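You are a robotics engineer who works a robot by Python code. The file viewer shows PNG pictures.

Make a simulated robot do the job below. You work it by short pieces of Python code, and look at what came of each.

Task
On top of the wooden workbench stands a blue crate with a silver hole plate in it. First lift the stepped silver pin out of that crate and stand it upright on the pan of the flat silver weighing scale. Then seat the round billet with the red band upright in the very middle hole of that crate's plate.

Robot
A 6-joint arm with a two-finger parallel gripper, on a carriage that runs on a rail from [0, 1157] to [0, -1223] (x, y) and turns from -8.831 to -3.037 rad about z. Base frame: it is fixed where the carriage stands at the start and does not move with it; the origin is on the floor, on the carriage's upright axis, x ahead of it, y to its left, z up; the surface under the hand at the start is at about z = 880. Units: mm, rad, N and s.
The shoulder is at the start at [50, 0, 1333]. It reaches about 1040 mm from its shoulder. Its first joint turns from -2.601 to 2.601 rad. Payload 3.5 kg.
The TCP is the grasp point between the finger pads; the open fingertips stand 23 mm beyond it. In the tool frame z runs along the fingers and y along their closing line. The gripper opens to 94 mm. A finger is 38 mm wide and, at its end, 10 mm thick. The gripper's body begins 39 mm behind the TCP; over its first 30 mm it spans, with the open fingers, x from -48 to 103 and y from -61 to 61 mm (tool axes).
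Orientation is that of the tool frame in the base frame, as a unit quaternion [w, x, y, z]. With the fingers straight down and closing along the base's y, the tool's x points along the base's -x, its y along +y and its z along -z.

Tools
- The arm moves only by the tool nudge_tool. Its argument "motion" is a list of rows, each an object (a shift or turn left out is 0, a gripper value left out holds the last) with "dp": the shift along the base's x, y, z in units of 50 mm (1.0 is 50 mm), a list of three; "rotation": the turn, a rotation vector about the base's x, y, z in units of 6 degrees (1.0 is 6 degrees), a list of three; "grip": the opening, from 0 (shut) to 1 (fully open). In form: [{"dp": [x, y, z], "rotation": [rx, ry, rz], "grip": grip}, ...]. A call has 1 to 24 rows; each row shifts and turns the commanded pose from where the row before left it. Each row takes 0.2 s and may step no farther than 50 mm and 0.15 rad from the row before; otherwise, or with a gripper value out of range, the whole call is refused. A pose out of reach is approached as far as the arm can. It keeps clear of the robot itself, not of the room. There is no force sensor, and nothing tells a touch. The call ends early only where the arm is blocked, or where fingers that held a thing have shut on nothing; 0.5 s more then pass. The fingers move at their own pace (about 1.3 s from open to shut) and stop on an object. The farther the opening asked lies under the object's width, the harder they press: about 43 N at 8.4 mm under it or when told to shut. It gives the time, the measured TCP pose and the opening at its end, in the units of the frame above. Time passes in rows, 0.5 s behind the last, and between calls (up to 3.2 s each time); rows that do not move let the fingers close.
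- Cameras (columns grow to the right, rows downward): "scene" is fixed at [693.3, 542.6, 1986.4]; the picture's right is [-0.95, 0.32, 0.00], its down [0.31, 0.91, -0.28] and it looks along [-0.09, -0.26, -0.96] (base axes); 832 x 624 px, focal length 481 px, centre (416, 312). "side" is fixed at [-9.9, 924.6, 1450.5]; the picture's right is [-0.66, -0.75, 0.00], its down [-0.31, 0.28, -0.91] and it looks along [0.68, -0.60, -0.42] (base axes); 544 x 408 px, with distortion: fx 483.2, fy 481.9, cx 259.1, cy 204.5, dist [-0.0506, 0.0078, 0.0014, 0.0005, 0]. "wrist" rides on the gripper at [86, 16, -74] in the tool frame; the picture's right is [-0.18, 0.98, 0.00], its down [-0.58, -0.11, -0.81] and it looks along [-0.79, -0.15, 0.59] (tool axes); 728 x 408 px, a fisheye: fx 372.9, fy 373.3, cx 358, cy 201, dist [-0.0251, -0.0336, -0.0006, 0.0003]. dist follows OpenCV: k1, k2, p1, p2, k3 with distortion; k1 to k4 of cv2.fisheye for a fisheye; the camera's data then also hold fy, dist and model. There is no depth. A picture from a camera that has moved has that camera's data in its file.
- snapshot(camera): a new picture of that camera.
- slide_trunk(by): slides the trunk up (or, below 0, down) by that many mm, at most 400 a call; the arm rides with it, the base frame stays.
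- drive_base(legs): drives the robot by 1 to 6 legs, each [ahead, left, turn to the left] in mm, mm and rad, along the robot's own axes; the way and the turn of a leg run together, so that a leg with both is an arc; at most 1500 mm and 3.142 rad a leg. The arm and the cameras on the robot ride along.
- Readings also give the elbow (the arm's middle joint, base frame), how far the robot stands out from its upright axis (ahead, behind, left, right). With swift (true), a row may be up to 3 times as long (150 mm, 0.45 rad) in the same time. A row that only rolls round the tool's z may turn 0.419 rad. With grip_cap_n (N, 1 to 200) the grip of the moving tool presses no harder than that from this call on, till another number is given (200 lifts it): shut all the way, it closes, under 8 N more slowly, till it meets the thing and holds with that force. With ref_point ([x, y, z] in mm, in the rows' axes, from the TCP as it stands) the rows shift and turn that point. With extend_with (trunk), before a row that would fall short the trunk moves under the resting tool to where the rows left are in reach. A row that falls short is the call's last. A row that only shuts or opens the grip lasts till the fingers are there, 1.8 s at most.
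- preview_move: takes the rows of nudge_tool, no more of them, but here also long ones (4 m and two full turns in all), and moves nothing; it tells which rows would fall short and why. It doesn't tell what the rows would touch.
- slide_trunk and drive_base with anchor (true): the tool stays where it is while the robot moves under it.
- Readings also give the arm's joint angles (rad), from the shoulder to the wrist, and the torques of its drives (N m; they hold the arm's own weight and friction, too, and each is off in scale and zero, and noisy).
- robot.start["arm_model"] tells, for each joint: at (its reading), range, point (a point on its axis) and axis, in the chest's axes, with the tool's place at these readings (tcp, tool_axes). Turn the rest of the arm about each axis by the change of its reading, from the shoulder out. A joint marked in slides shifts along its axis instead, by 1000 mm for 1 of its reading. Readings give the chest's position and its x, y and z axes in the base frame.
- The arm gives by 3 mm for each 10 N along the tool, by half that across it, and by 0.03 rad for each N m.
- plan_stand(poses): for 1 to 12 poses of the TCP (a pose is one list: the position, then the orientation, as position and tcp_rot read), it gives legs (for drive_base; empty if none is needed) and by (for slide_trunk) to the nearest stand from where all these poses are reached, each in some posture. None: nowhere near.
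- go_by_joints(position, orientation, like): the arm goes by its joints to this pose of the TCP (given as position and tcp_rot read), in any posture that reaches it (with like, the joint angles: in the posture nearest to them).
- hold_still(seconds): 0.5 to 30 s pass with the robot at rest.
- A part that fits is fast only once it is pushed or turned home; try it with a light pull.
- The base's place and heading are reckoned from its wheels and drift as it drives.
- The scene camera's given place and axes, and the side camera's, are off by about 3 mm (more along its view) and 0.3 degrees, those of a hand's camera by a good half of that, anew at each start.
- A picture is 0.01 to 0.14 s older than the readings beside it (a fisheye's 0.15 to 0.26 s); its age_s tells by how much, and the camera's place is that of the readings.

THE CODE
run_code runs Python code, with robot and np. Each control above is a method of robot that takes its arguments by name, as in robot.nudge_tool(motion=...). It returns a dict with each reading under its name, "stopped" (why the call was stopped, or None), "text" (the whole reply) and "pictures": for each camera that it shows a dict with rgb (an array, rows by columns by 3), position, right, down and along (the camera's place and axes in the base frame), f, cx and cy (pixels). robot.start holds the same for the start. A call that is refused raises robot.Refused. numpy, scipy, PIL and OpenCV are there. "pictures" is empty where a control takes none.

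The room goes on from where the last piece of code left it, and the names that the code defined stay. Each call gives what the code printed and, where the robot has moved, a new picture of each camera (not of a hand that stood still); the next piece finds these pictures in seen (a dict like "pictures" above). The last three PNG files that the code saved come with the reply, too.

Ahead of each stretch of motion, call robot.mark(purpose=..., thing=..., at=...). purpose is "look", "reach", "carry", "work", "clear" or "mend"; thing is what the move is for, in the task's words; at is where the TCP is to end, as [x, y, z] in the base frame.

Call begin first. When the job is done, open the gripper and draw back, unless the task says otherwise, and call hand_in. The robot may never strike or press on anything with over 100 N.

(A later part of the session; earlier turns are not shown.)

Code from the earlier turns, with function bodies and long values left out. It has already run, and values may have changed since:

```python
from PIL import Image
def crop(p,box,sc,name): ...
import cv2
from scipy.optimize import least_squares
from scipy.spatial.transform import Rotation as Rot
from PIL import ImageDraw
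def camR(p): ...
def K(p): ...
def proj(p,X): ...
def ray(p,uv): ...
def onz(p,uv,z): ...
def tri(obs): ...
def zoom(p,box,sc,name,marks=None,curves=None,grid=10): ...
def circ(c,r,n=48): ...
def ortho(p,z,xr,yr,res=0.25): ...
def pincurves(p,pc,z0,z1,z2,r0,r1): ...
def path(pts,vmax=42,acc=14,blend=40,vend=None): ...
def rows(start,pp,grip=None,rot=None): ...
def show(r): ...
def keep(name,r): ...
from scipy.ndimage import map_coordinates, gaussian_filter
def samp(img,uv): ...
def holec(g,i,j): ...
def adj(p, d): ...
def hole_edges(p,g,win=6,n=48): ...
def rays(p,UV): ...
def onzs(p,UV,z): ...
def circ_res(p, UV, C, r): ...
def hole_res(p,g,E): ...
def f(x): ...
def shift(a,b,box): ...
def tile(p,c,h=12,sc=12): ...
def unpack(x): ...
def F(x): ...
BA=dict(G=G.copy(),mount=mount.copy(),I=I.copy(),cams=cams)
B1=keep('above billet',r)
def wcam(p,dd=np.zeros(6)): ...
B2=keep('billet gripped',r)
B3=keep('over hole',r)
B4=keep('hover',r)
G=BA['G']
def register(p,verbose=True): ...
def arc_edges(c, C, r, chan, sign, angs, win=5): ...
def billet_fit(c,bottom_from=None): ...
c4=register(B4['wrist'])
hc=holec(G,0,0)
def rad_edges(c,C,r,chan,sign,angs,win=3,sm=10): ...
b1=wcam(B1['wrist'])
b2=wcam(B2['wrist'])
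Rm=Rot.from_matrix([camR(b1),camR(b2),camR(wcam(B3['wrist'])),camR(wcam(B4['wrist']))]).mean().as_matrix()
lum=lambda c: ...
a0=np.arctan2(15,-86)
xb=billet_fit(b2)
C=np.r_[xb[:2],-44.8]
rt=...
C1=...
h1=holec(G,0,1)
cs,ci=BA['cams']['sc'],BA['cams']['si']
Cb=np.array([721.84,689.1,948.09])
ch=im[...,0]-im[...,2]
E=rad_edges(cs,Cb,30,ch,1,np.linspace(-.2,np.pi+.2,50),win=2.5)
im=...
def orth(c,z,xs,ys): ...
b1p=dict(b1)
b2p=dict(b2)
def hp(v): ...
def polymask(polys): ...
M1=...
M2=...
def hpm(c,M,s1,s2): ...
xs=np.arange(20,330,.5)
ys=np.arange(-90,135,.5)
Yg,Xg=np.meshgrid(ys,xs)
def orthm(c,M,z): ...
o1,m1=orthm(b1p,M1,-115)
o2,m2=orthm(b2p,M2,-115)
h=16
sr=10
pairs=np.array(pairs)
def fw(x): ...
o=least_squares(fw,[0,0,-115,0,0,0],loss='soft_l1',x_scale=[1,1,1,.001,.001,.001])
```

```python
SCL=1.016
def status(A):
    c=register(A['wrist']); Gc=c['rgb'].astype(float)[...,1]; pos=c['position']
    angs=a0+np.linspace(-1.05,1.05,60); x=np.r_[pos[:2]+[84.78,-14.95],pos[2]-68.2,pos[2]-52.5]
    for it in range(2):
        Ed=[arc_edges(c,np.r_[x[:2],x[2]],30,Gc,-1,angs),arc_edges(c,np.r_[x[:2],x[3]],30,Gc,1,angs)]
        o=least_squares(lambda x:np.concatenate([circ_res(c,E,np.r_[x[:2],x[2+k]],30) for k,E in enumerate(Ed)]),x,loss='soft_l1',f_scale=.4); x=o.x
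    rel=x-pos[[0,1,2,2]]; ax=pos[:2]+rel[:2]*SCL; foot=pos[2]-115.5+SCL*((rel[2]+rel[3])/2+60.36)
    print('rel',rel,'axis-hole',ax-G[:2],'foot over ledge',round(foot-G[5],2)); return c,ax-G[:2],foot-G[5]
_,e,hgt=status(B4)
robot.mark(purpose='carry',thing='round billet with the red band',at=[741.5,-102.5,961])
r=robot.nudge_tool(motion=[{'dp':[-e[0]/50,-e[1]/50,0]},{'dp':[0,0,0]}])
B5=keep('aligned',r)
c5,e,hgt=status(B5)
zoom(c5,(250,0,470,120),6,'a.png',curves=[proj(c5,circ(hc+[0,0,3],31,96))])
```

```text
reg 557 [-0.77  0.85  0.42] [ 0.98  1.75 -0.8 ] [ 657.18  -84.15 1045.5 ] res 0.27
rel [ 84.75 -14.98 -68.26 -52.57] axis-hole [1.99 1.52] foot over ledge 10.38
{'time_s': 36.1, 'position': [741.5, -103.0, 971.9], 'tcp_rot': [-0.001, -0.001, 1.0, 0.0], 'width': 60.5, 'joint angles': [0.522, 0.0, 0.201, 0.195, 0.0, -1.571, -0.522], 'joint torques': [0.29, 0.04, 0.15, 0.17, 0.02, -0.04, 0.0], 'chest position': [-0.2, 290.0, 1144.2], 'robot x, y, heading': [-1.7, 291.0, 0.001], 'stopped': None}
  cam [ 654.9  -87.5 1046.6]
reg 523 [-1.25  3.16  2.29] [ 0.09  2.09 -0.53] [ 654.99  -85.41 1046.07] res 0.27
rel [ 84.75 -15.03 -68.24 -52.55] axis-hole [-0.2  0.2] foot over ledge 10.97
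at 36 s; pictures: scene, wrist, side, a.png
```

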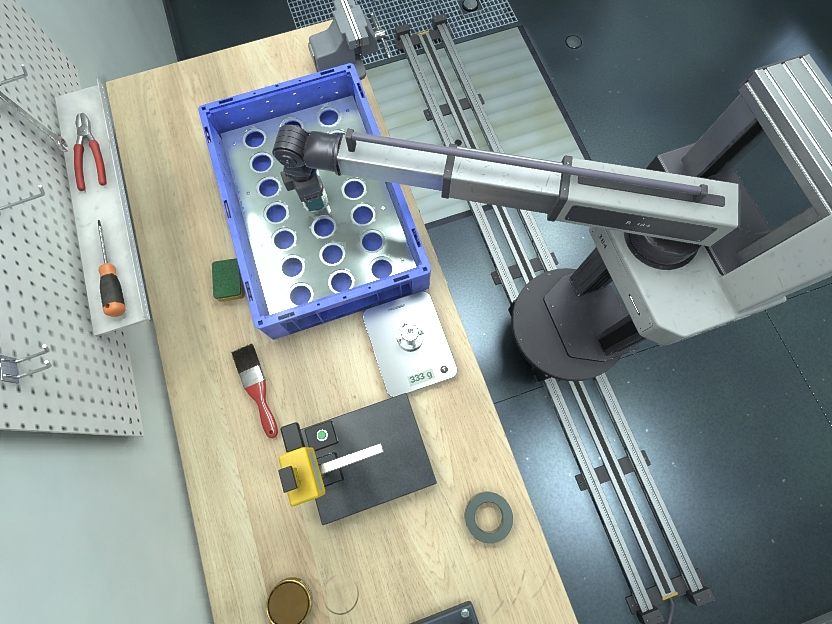

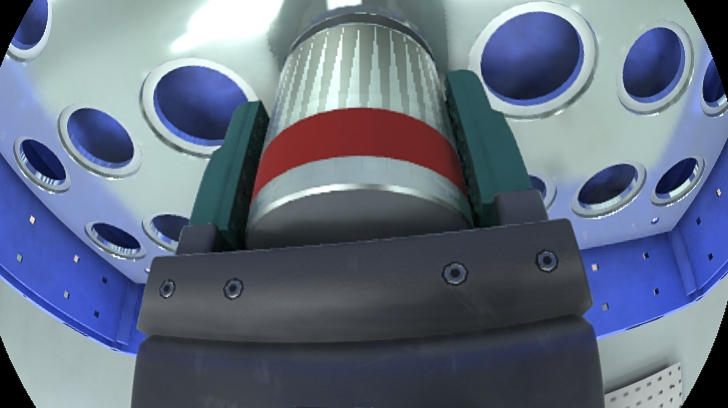

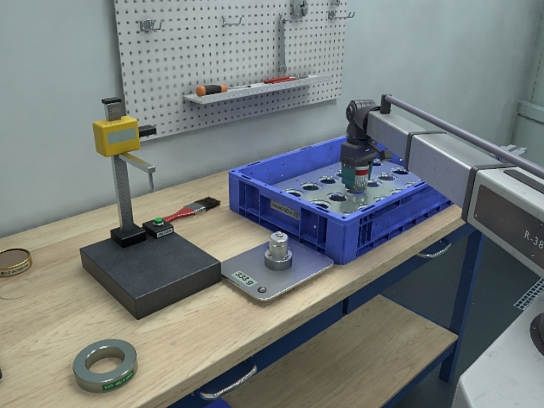

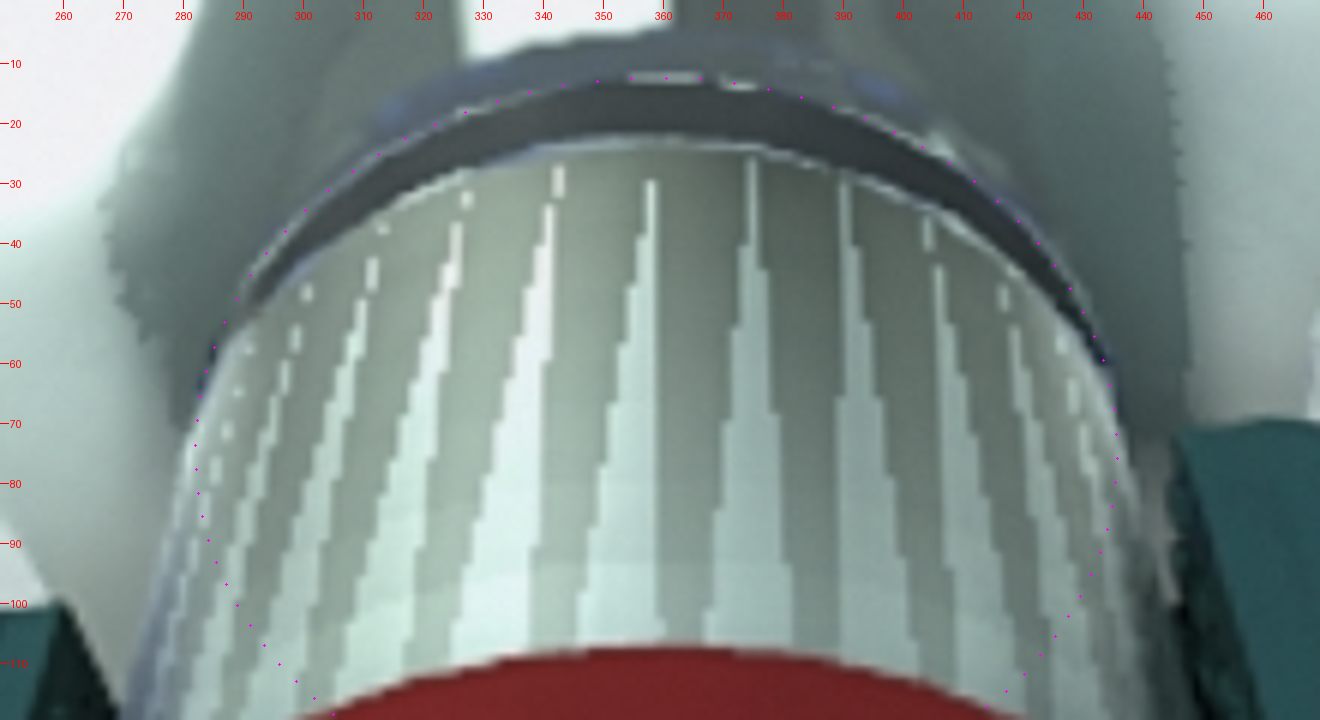

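```python
r=robot.slide_trunk(by=-11.2); show(r)
r=robot.hold_still(seconds=0.5)
B6=keep('seated?',r)
c6,e,hgt=status(B6)
print(shift(B5['wrist'],B6['wrist'],(280,100,440,180)))
zoom(c6,(250,0,470,120),6,'a.png',curves=[proj(c6,circ(hc+[0,0,3],31,96))])
```

```text
{'time_s': 37.0, 'position': [739.9, -103.3, 962.9], 'tcp_rot': [-0.005, -0.003, 1.0, -0.006], 'width': 60.4, 'joint angles': [0.518, 0.0, 0.201, 0.197, -0.017, -1.576, -0.518], 'joint torques': [1.31, 0.03, -7.21, -7.66, 0.29, -1.11, 0.04], 'chest position': [-1.4, 291.3, 1134.4], 'robot x, y, heading': [-1.7, 291.0, 0.001], 'stopped': None}
{'time_s': 37.5, 'position': [740.0, -103.2, 962.6], 'tcp_rot': [-0.005, -0.003, 1.0, -0.007], 'width': 60.5, 'joint angles': [0.517, 0.0, 0.201, 0.197, -0.019, -1.574, -0.518], 'joint torques': [1.73, 0.0, -8.01, -8.09, 0.26, -1.11, 0.05], 'chest position': [-1.5, 291.5, 1134.0], 'robot x, y, heading': [-1.7, 291.0, 0.001], 'stopped': None}
  cam [ 654.5  -86.1 1037.4]
reg 497 [-1.79  2.72  1.21] [1.11 1.53 0.27] [ 655.61  -84.57 1037.67] res 0.27
rel [ 83.66 -15.26 -67.28 -51.44] axis-hole [-0.69  0.82] foot over ledge 3.62
[0.04 2.93 0.99]
at 38 s; pictures: scene, wrist, side, a.png
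```

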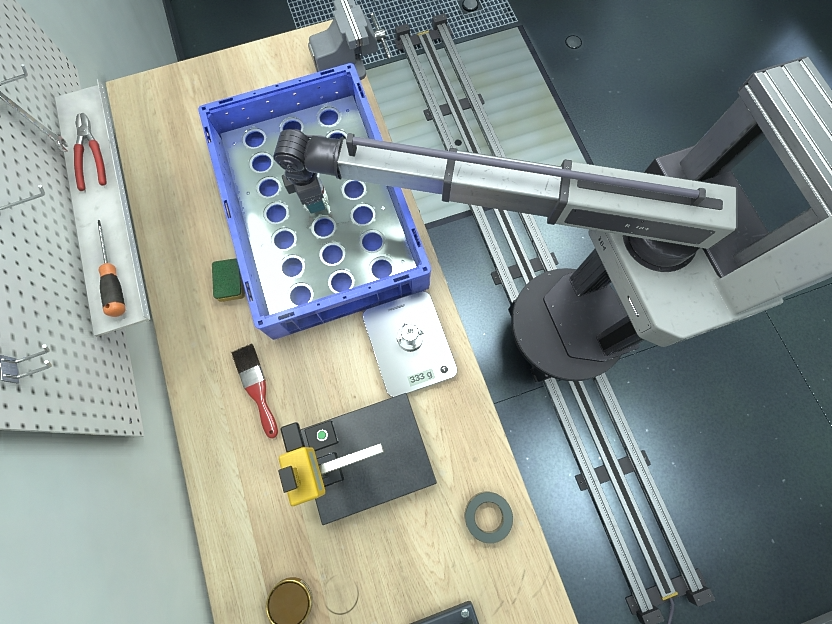

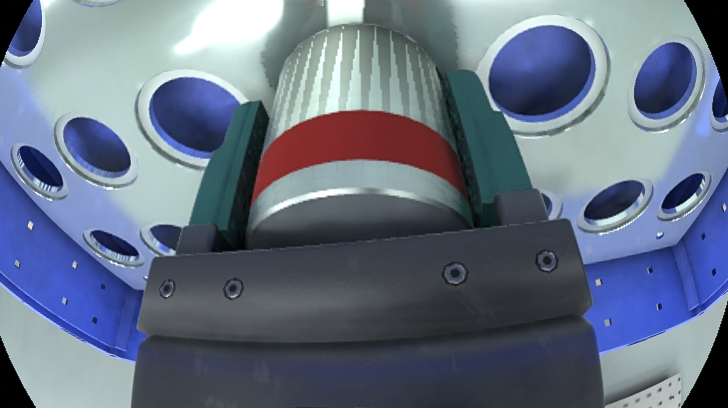

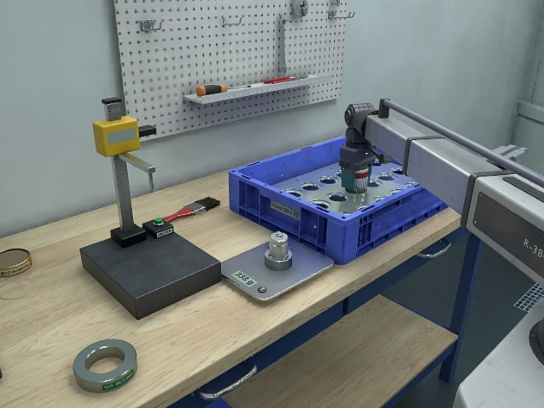

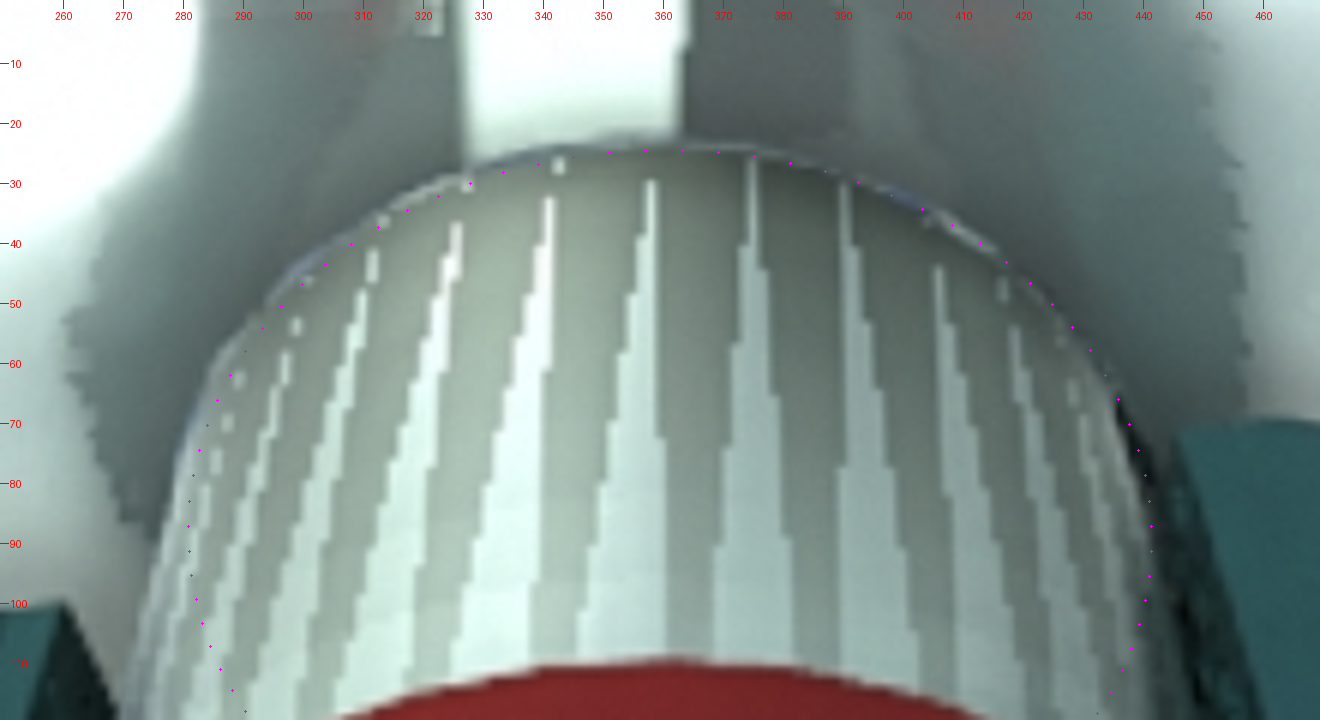

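```python
def unroll(c,C,z,r0=26,r1=36,amax=1.9,res=.04):
    rs=np.arange(r1,r0,-res); an=a0+np.linspace(amax,-amax,1400)
    Rr,Aa=np.meshgrid(rs,an,indexing='ij')
    uv=proj(c,np.c_[(C[0]+Rr*np.cos(Aa)).ravel(),(C[1]+Rr*np.sin(Aa)).ravel(),np.full(Rr.size,z)]).astype(np.float32)
    im=Image.fromarray(cv2.remap(c['rgb'],uv[:,0].reshape(Rr.shape),uv[:,1].reshape(Rr.shape),cv2.INTER_CUBIC)); d=ImageDraw.Draw(im)
    for r_ in range(r0+1,r1):
        y=(r1-r_)/res; d.text((2,y-5),str(r_),fill='red')
        for x in range(20,1400,20 if r_==31 else 100): d.line([(x,y),(x+2,y)],fill='red')
    for deg in range(70,280,20):
        x=(a0+amax-np.radians(deg))/(2*amax)*1400; d.text((x-8,2),str(deg),fill='red')
    return np.array(im)
zt=G[5]+3
Image.fromarray(np.vstack([unroll(c,hc,zt) for c in (c4,c5,c6)]+[unroll(b2,xb[:2]*SCL,xb[2]*SCL)])).save('a.png')
zoom(c6,(265,30,315,110),13,'b.png'); zoom(c6,(405,30,455,110),13,'c.png')
```

```text
at 38 s; pictures: a.png, b.png, c.png
```

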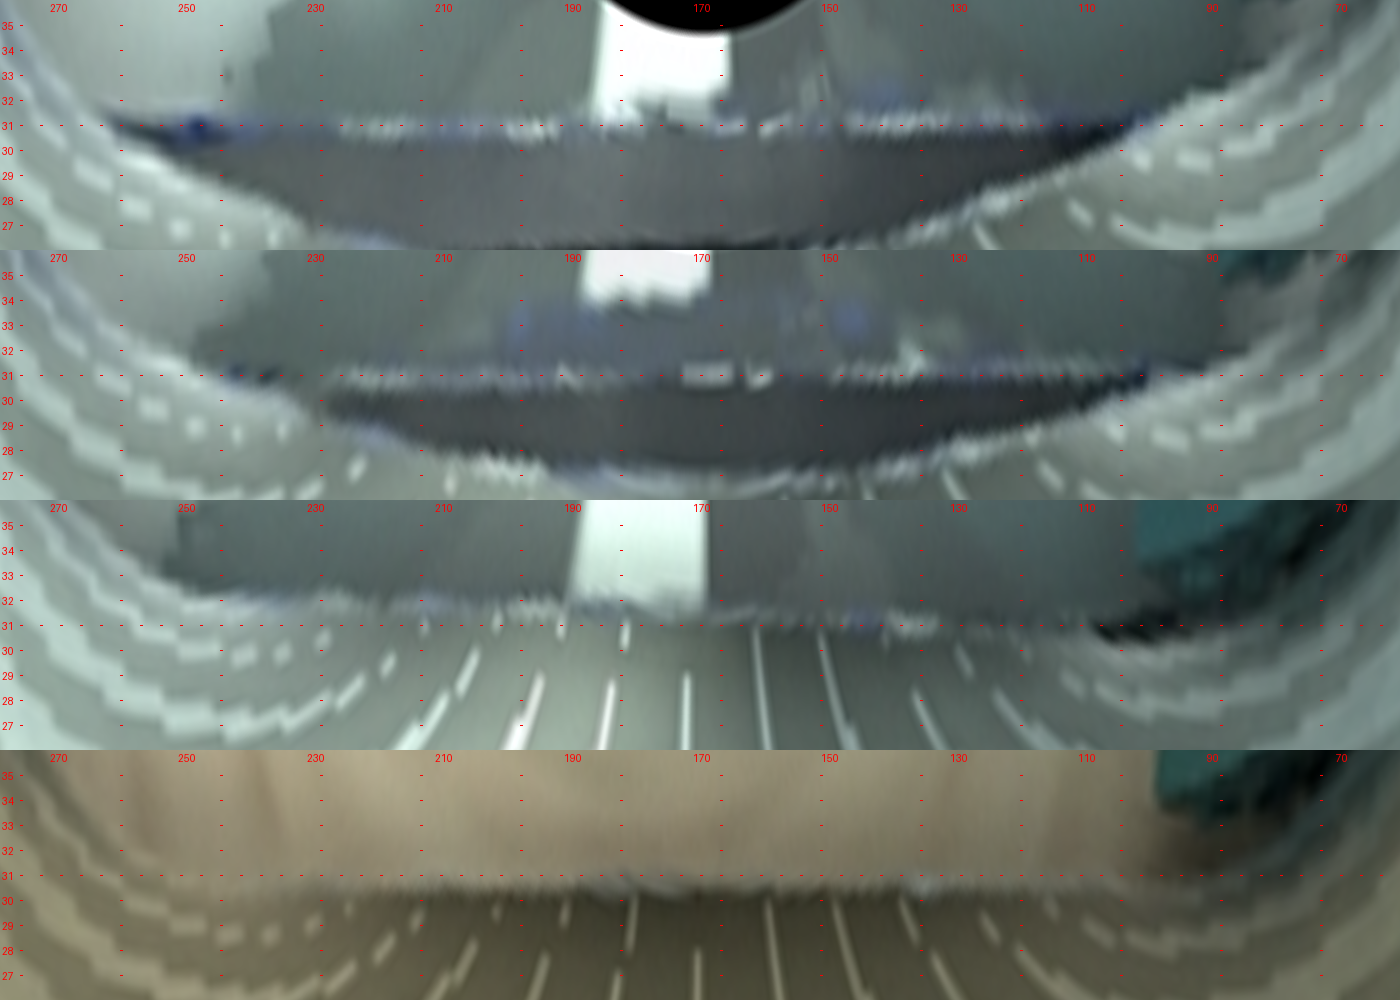

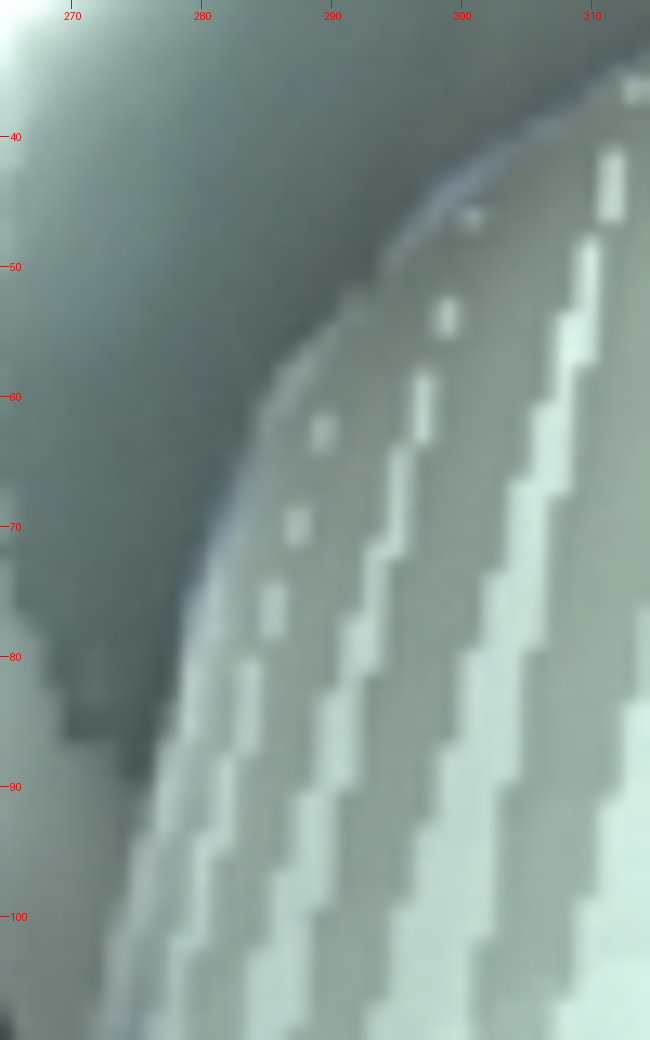

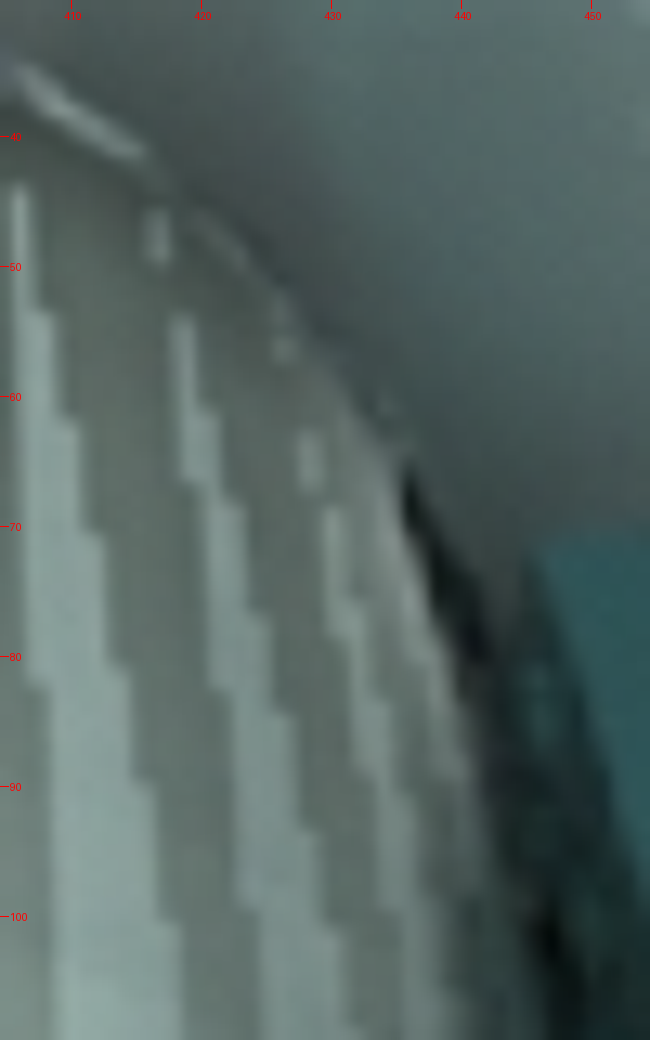

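```python
robot.mark(purpose='mend',thing='round billet with the red band',at=[742.3,-102.2,960.5])
r=robot.slide_trunk(by=3.0); show(r)
r=robot.hold_still(seconds=0.5)
B7=keep('eased',r)
c7,e,hgt=status(B7)
print(shift(B5['wrist'],B7['wrist'],(280,100,440,180)))
zoom(c7,(250,0,470,120),6,'a.png',curves=[proj(c7,circ(hc+[0,0,3],31,96))])
Image.fromarray(np.vstack([unroll(c,hc,zt) for c in (c5,c6,c7)])).save('b.png')
```

```text
{'time_s': 38.1, 'position': [739.7, -103.6, 963.0], 'tcp_rot': [0.0, -0.002, 1.0, -0.002], 'width': 60.5, 'joint angles': [0.52, 0.0, 0.199, 0.195, -0.005, -1.567, -0.52], 'joint torques': [0.41, 0.0, -0.16, -0.13, 0.14, -0.03, -0.06], 'chest position': [0.2, 290.4, 1135.7], 'robot x, y, heading': [-1.7, 291.0, 0.001], 'stopped': None}
{'time_s': 38.6, 'position': [740.0, -103.7, 963.1], 'tcp_rot': [0.0, -0.001, 1.0, 0.0], 'width': 60.5, 'joint angles': [0.522, 0.0, 0.199, 0.195, 0.0, -1.571, -0.522], 'joint torques': [0.39, 0.02, 0.24, 0.24, 0.09, -0.05, -0.04], 'chest position': [0.4, 290.3, 1136.1], 'robot x, y, heading': [-1.7, 291.0, 0.001], 'stopped': None}
  cam [ 654.3  -87.7 1037.7]
reg 514 [-1.25  3.86  3.45] [ 0.34  1.86 -0.36] [ 654.64  -85.84 1037.34] res 0.28
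rel [ 84.52 -14.99 -66.96 -51.18] axis-hole [-0.79 -0.18] foot over ledge 3.59
[0.09 3.55 0.99]
at 39 s; pictures: scene, wrist, side, a.png, b.png
```

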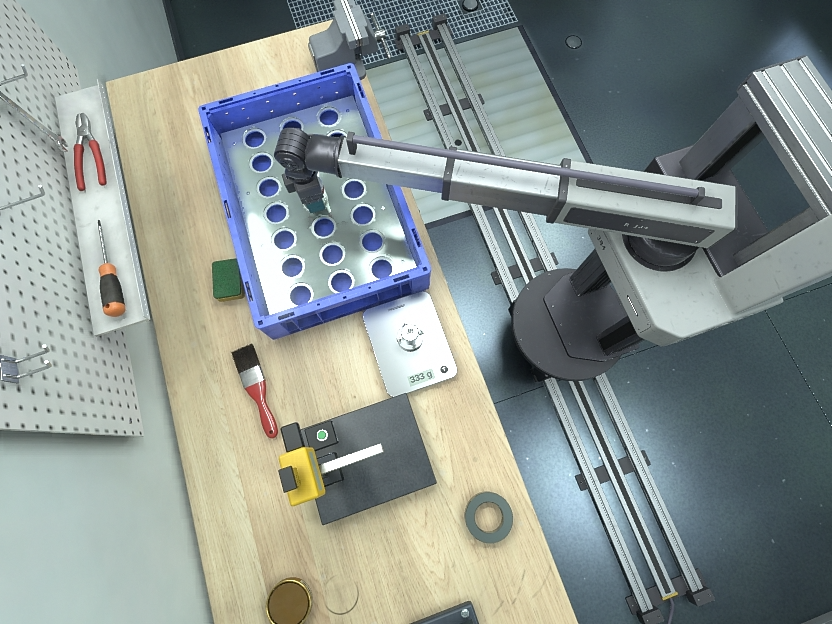

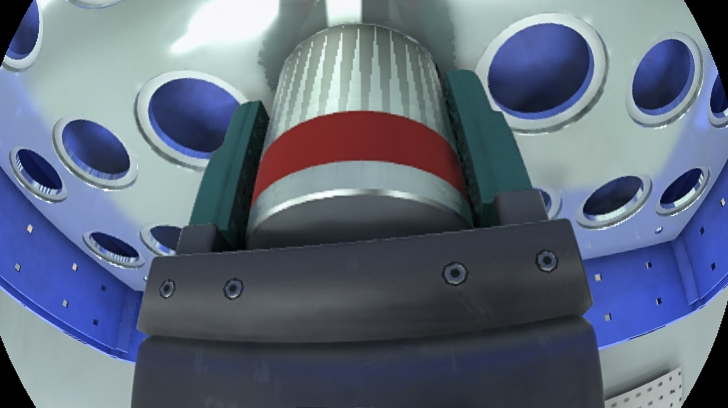

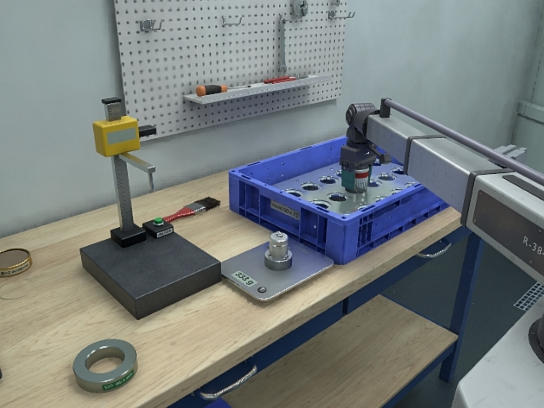

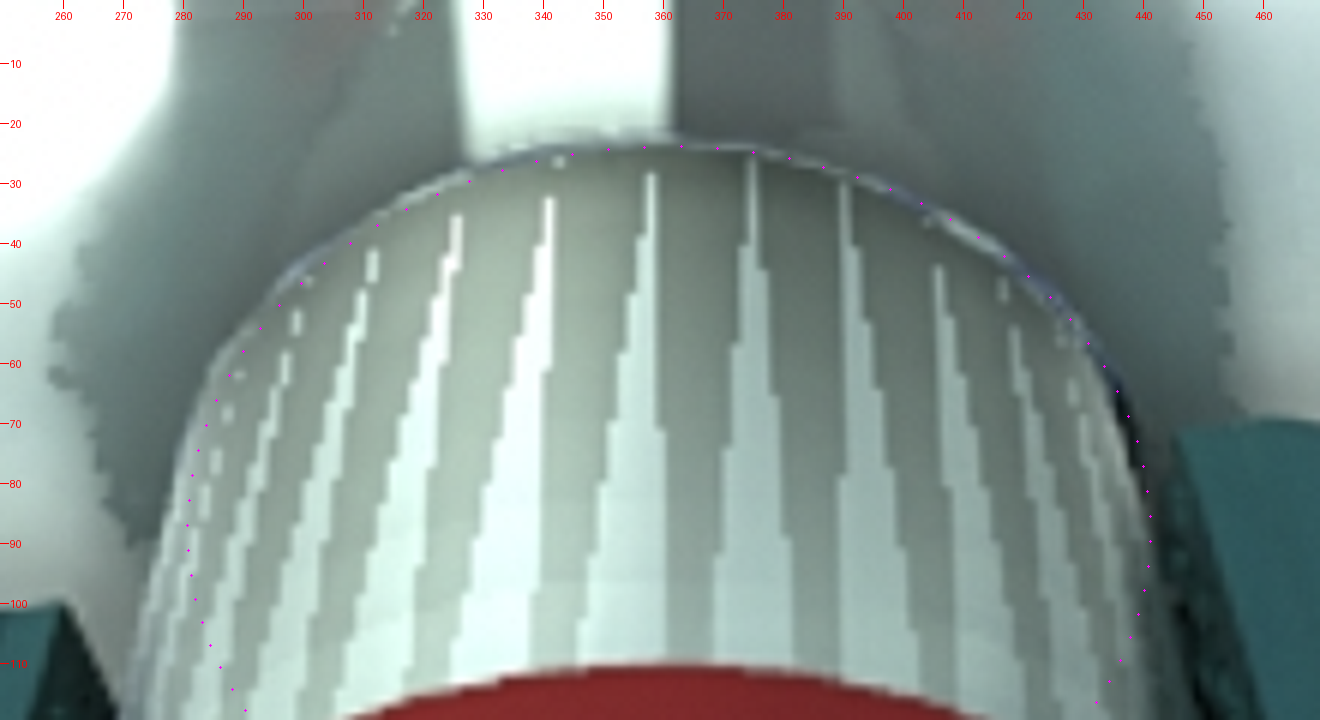

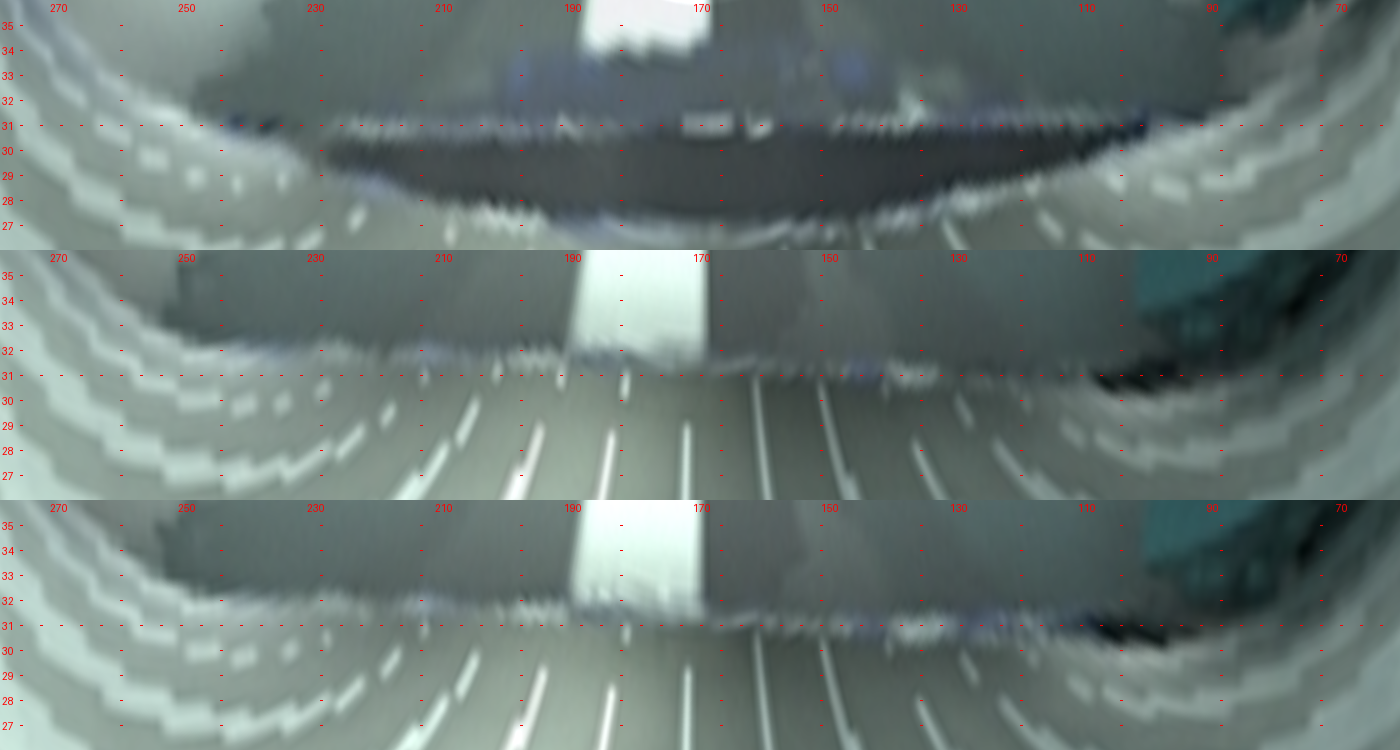

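```python
for nm,c in (('4',c4),('5',c5),('7',c7)):
    for j in (1,-1,2,-2):
        C=holec(G,0,j); L=lum(c); v=c['position'][:2]-C[:2]; an=np.arctan2(v[1],v[0])
        def ok(E): 
            E=E.reshape(-1,2); return E[~(((E[:,0]>205)&(E[:,0]<300)&(E[:,1]>92))|((E[:,0]>440)&(E[:,0]<515)&(E[:,1]>62+(E[:,0]-480).clip(0)*1.2))|(E[:,0]>700))]
        Ei=ok(rad_edges(c,C,G[6],c['rgb'].astype(float)[...,1],1,np.linspace(0,2*np.pi,90)))
        oi=least_squares(lambda y:circ_res(c,Ei,np.r_[y[:2],C[2]],y[2]),np.r_[C[:2],24.6],loss='cauchy',f_scale=.3); C2=np.r_[oi.x[:2],C[2]]
        Ef=ok(rad_edges(c,C2,30.9,L,-1,an+np.pi+np.linspace(-1.3,1.3,50),win=2.5))
        of=least_squares(lambda y:circ_res(c,Ef,C2,y[0]),[31],loss='cauchy',f_scale=.3)
        En=ok(rad_edges(c,C2+[0,0,3.5],30.9,L,-1,an+np.linspace(-1.2,1.2,50),win=2.5))
        on=least_squares(lambda y:circ_res(c,En,C2+[0,0,y[0]],of.x[0]),[3.5],loss='cauchy',f_scale=.3)
        print(nm,j,'bore off',oi.x[:2]-C[:2],'r',oi.x[2].round(2),'r_out',of.x,'depth',on.x)
def ridge(c,C,r,angs,win=3):
    out=[];L=lum(c)
    for a in angs:
        rs=np.arange(-win*.4,win*.4,.02); v=np.mean([samp(L,proj(c,C+np.outer(r+rs,[np.cos(a+da),np.sin(a+da),0]))) for da in np.linspace(-.04,.04,5)],axis=0)
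        d2=-np.gradient(np.gradient(gaussian_filter(v,12))); k=np.argmax(d2[15:-15])+15
        out.append(proj(c,C+(r+rs[k])*np.array([np.cos(a),np.sin(a),0]))[0])
    return np.array(out)
for dep in (3,3.5,4):
    z=G[5]+dep
    for rr in (30.7,31):
        res=[]
        for c,an in ((c4,(118,245)),(c5,(118,222))):
            E=rad_edges(c,np.r_[hc[:2],zt],30.6,lum(c),1,np.radians(np.linspace(*an,60)),win=2)
            o=least_squares(lambda y:circ_res(c,E,np.r_[y,z],rr),hc[:2],loss='cauchy',f_scale=.3); res+=[o.x-hc[:2],np.median(np.abs(o.fun)).round(2)]
        print('rim depth',dep,'r',rr,*res)
    E=ridge(c7,np.r_[hc[:2]+[-.75,-.85],zt],30.7,np.radians(np.linspace(130,245,50)))
    for rr in (30.2,30.5,30.8):
        o=least_squares(lambda y:circ_res(c7,E,np.r_[y,z+.2],rr),hc[:2],loss='cauchy',f_scale=.3); print('   foot r',rr,o.x-hc[:2],np.median(np.abs(o.fun)).round(2))
```

```text
4 1 bore off [0.03 0.07] r 24.78 r_out [30.81] depth [3.14]
4 -1 bore off [0.06 0.21] r 24.8 r_out [30.97] depth [3.36]
4 2 bore off [0.12 0.03] r 24.77 r_out [30.8] depth [4.34]
4 -2 bore off [0.05 0.06] r 24.77 r_out [30.89] depth [3.12]
5 1 bore off [0.03 0.09] r 24.76 r_out [30.81] depth [3.17]
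5 -1 bore off [0.04 0.22] r 24.8 r_out [30.96] depth [3.24]
5 2 bore off [0.11 0.  ] r 24.74 r_out [30.78] depth [4.37]
5 -2 bore off [0.06 0.03] r 24.78 r_out [30.96] depth [3.26]
7 1 bore off [0.02 0.08] r 24.74 r_out [30.83] depth [3.23]
7 -1 bore off [0.07 0.23] r 24.79 r_out [30.95] depth [3.18]
7 2 bore off [ 0.13 -0.  ] r 24.75 r_out [30.78] depth [4.14]
7 -2 bore off [0.1  0.04] r 24.79 r_out [30.9] depth [3.01]
rim depth 3 r 30.7 [0.07 0.15] 0.19 [0.13 0.31] 0.13
rim depth 3 r 31 [0.42 0.07] 0.23 [0.48 0.25] 0.17
   foot r 30.2 [-1.48 -0.71] 0.37
   foot r 30.5 [-1.1  -0.63] 0.32
   foot r 30.8 [-0.71 -0.57] 0.21
rim depth 3.5 r 30.7 [-0.12  0.19] 0.18 [-0.08  0.34] 0.14
rim depth 3.5 r 31 [0.21 0.1 ] 0.25 [0.27 0.29] 0.21
   foot r 30.2 [-1.68 -0.6 ] 0.31
   foot r 30.5 [-1.3  -0.53] 0.26
   foot r 30.8 [-0.92 -0.48] 0.2
rim depth 4 r 30.7 [-0.32  0.23] 0.21 [-0.28  0.38] 0.15
rim depth 4 r 31 [0.02 0.15] 0.23 [0.06 0.34] 0.24
   foot r 30.2 [-1.89 -0.5 ] 0.31
   foot r 30.5 [-1.5  -0.43] 0.22
   foot r 30.8 [-1.14 -0.41] 0.2
at 39 s; pictures: none, as the robot has not moved
```

```python
r=robot.nudge_tool(motion=[{'dp':[1.1/50,0.8/50,0]},{'dp':[0,0,0]}])
B8=keep('shifted',r)
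c8,e,hgt=status(B8)
print(shift(B7['wrist'],B8['wrist'],(280,100,440,180)),shift(B7['wrist'],B8['wrist'],(325,35,400,70)))
Efoot=ridge(c7,np.r_[hc[:2]+[-.75,-.85],zt],30.7,np.radians(np.linspace(130,245,50)))
o=least_squares(lambda y:circ_res(c7,Efoot,np.r_[y,G[5]+3.4],30.65),hc[:2],loss='cauchy',f_scale=.3)
footc=camR(c7)@(np.r_[o.x,G[5]+3.2]-c7['position'])
rim=hc+[.15,.2,0]
def foot(c): return c['position']+camR(c).T@footc-rim
print('foot7',foot(c7),'foot8',foot(c8))
zoom(c8,(250,0,470,120),6,'a.png')
Image.fromarray(np.vstack([unroll(c,hc,zt) for c in (c5,c7,c8)])).save('b.png')
```

```text
{'time_s': 39.2, 'position': [741.5, -102.2, 964.0], 'tcp_rot': [0.0, -0.001, 1.0, 0.0], 'width': 60.5, 'joint angles': [0.52, 0.0, 0.201, 0.195, 0.0, -1.571, -0.52], 'joint torques': [-0.14, 0.05, 0.1, -0.2, -0.04, -0.06, 0.02], 'chest position': [1.1, 290.2, 1136.7], 'robot x, y, heading': [-1.7, 291.0, 0.001], 'stopped': None}
  cam [ 656.1  -86.5 1037.7]
reg 492 [-0.33  0.98  2.61] [-1.15  0.47 -0.28] [ 654.95  -86.03 1037.42] res 0.26
rel [ 84.59 -14.86 -67.   -51.2 ] axis-hole [-0.41 -0.24] foot over ledge 3.64
[ 0.01 -0.01  1.  ] [0.02 0.11 1.  ]
foot7 [-1.13 -0.75  3.2 ] foot8 [-0.75 -0.63  3.3 ]
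at 39 s; pictures: scene, wrist, side, a.png, b.png
```

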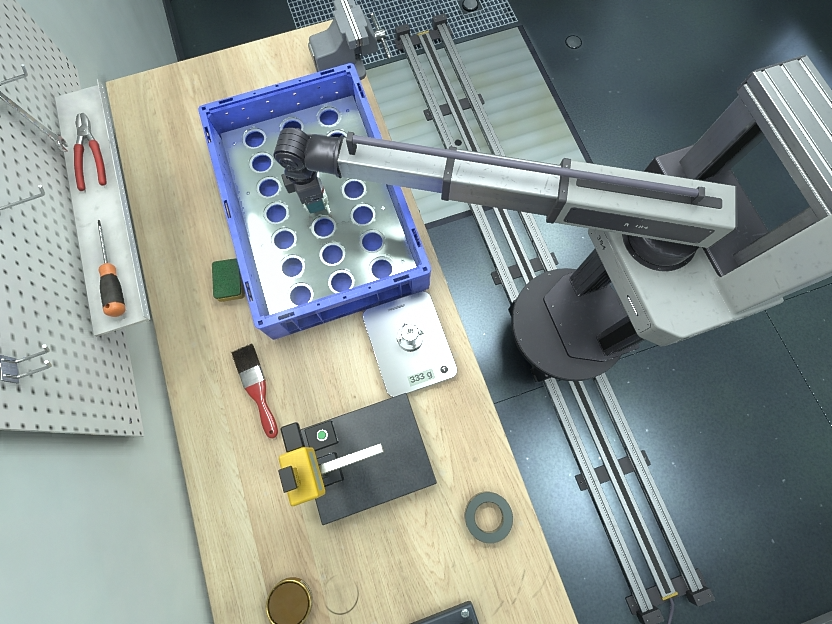

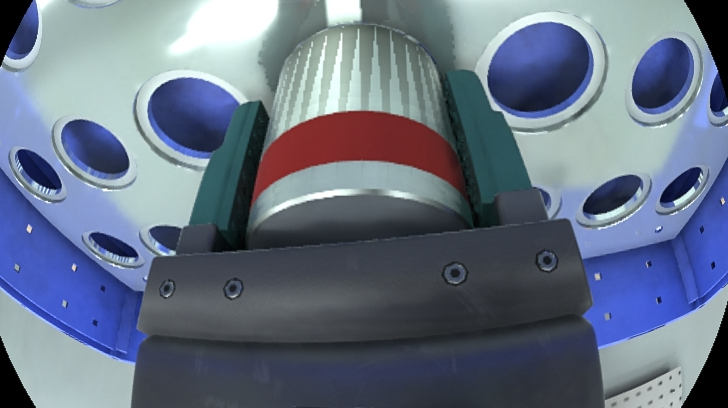

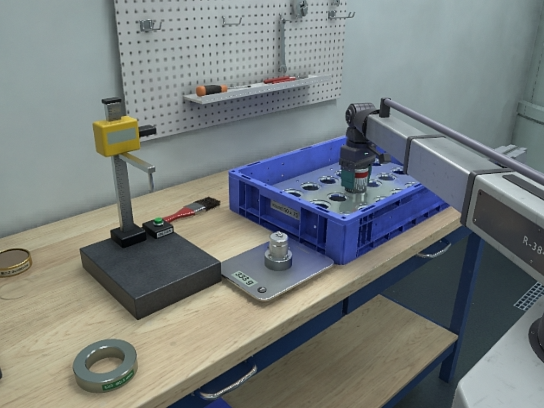

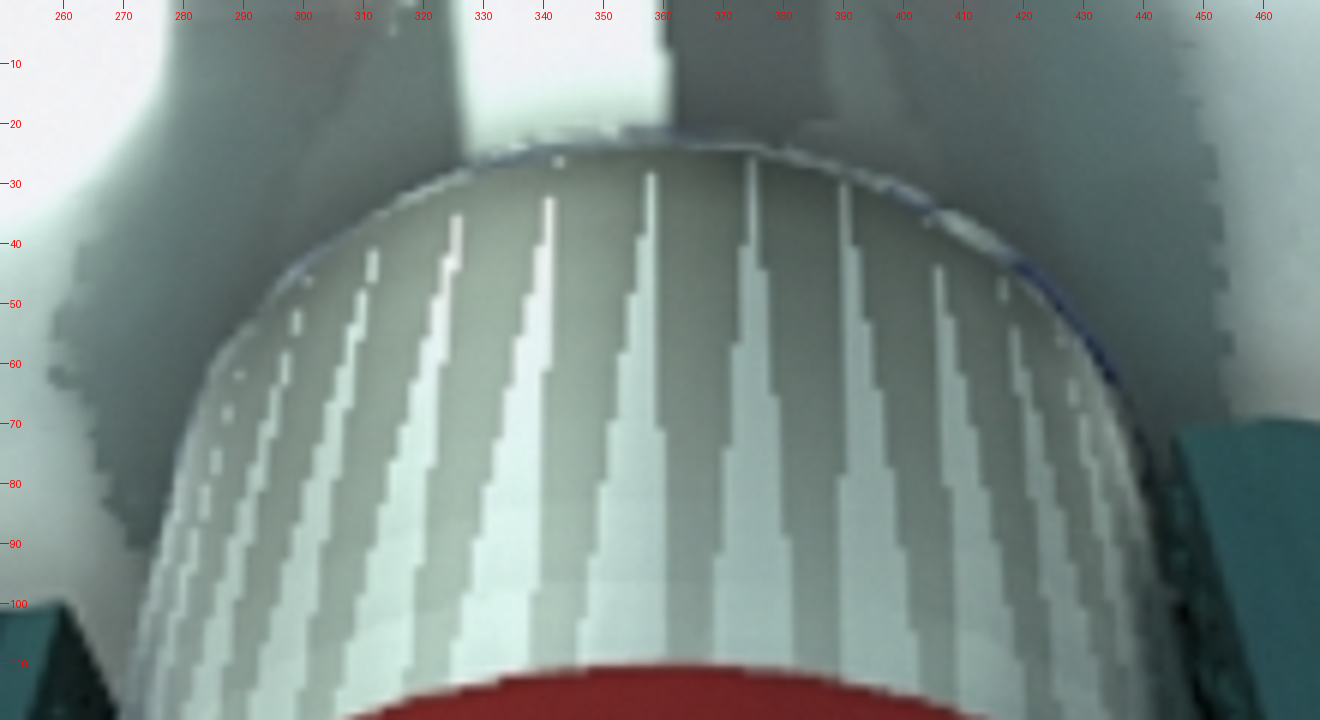

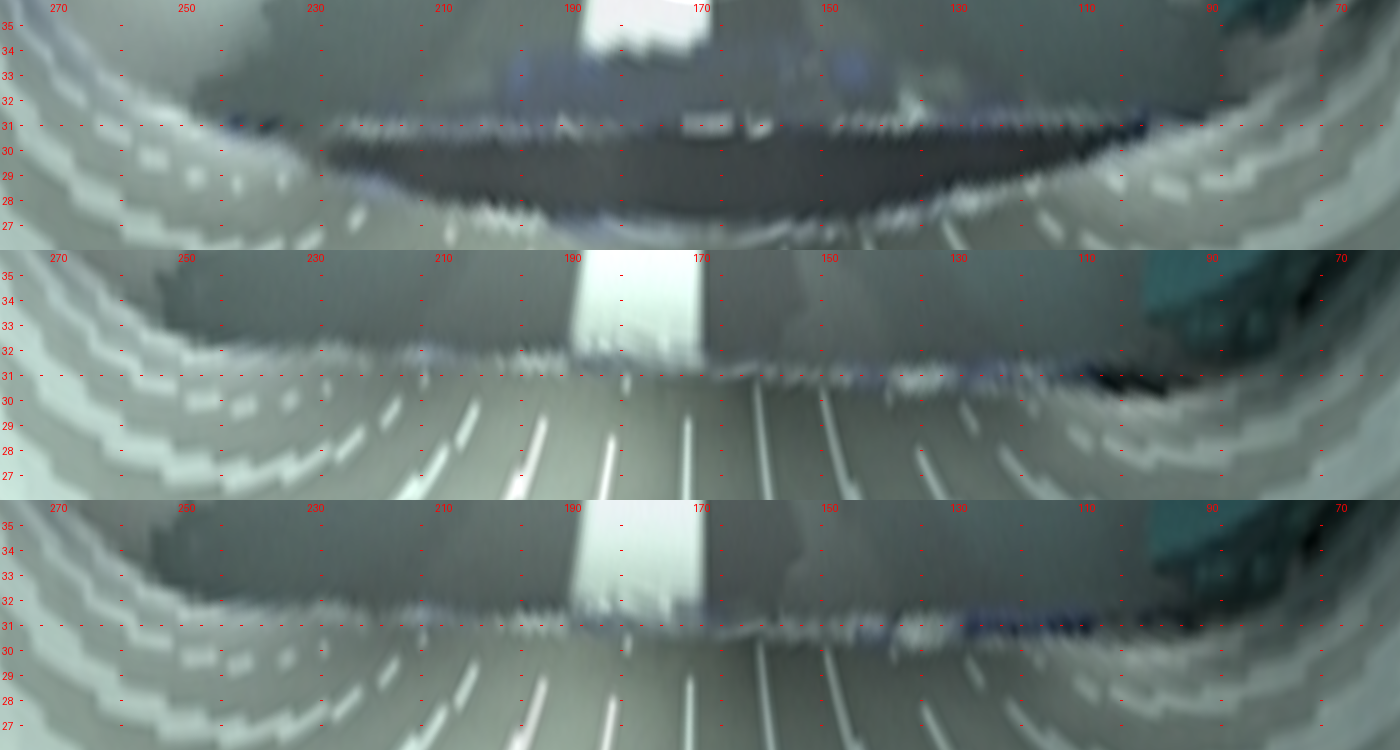

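```python
r=robot.nudge_tool(motion=[{'dp':[0.75/50,0.65/50,0]},{'dp':[0,0,0]}])
B9=keep('shifted2',r)
c9,e,hgt=status(B9)
print(shift(B7['wrist'],B9['wrist'],(280,100,440,180)),shift(B7['wrist'],B9['wrist'],(325,35,400,70)))
print('foot9',foot(c9))
zoom(c9,(250,0,470,120),6,'a.png')
Image.fromarray(np.vstack([unroll(c,hc,zt) for c in (c5,c8,c9)])).save('b.png')
```

```text
{'time_s': 39.7, 'position': [742.5, -99.7, 963.9], 'tcp_rot': [0.0, -0.001, 1.0, 0.0], 'width': 60.5, 'joint angles': [0.518, 0.0, 0.201, 0.195, 0.0, -1.571, -0.518], 'joint torques': [-0.15, 0.07, -0.63, -0.58, -0.01, -0.02, 0.01], 'chest position': [1.1, 290.2, 1136.7], 'robot x, y, heading': [-1.7, 291.0, 0.001], 'stopped': None}
  cam [ 655.8  -84.6 1037.7]
reg 517 [-2.62  2.02  1.23] [-0.03 -0.71  0.31] [ 655.77  -85.31 1038.01] res 0.26
rel [ 84.62 -14.88 -67.03 -51.23] axis-hole [0.45 0.47] foot over ledge 4.2
[-0.01  0.    1.  ] [0.03 0.15 1.  ]
foot9 [0.09 0.07 3.89]
at 40 s; pictures: scene, wrist, side, a.png, b.png
```

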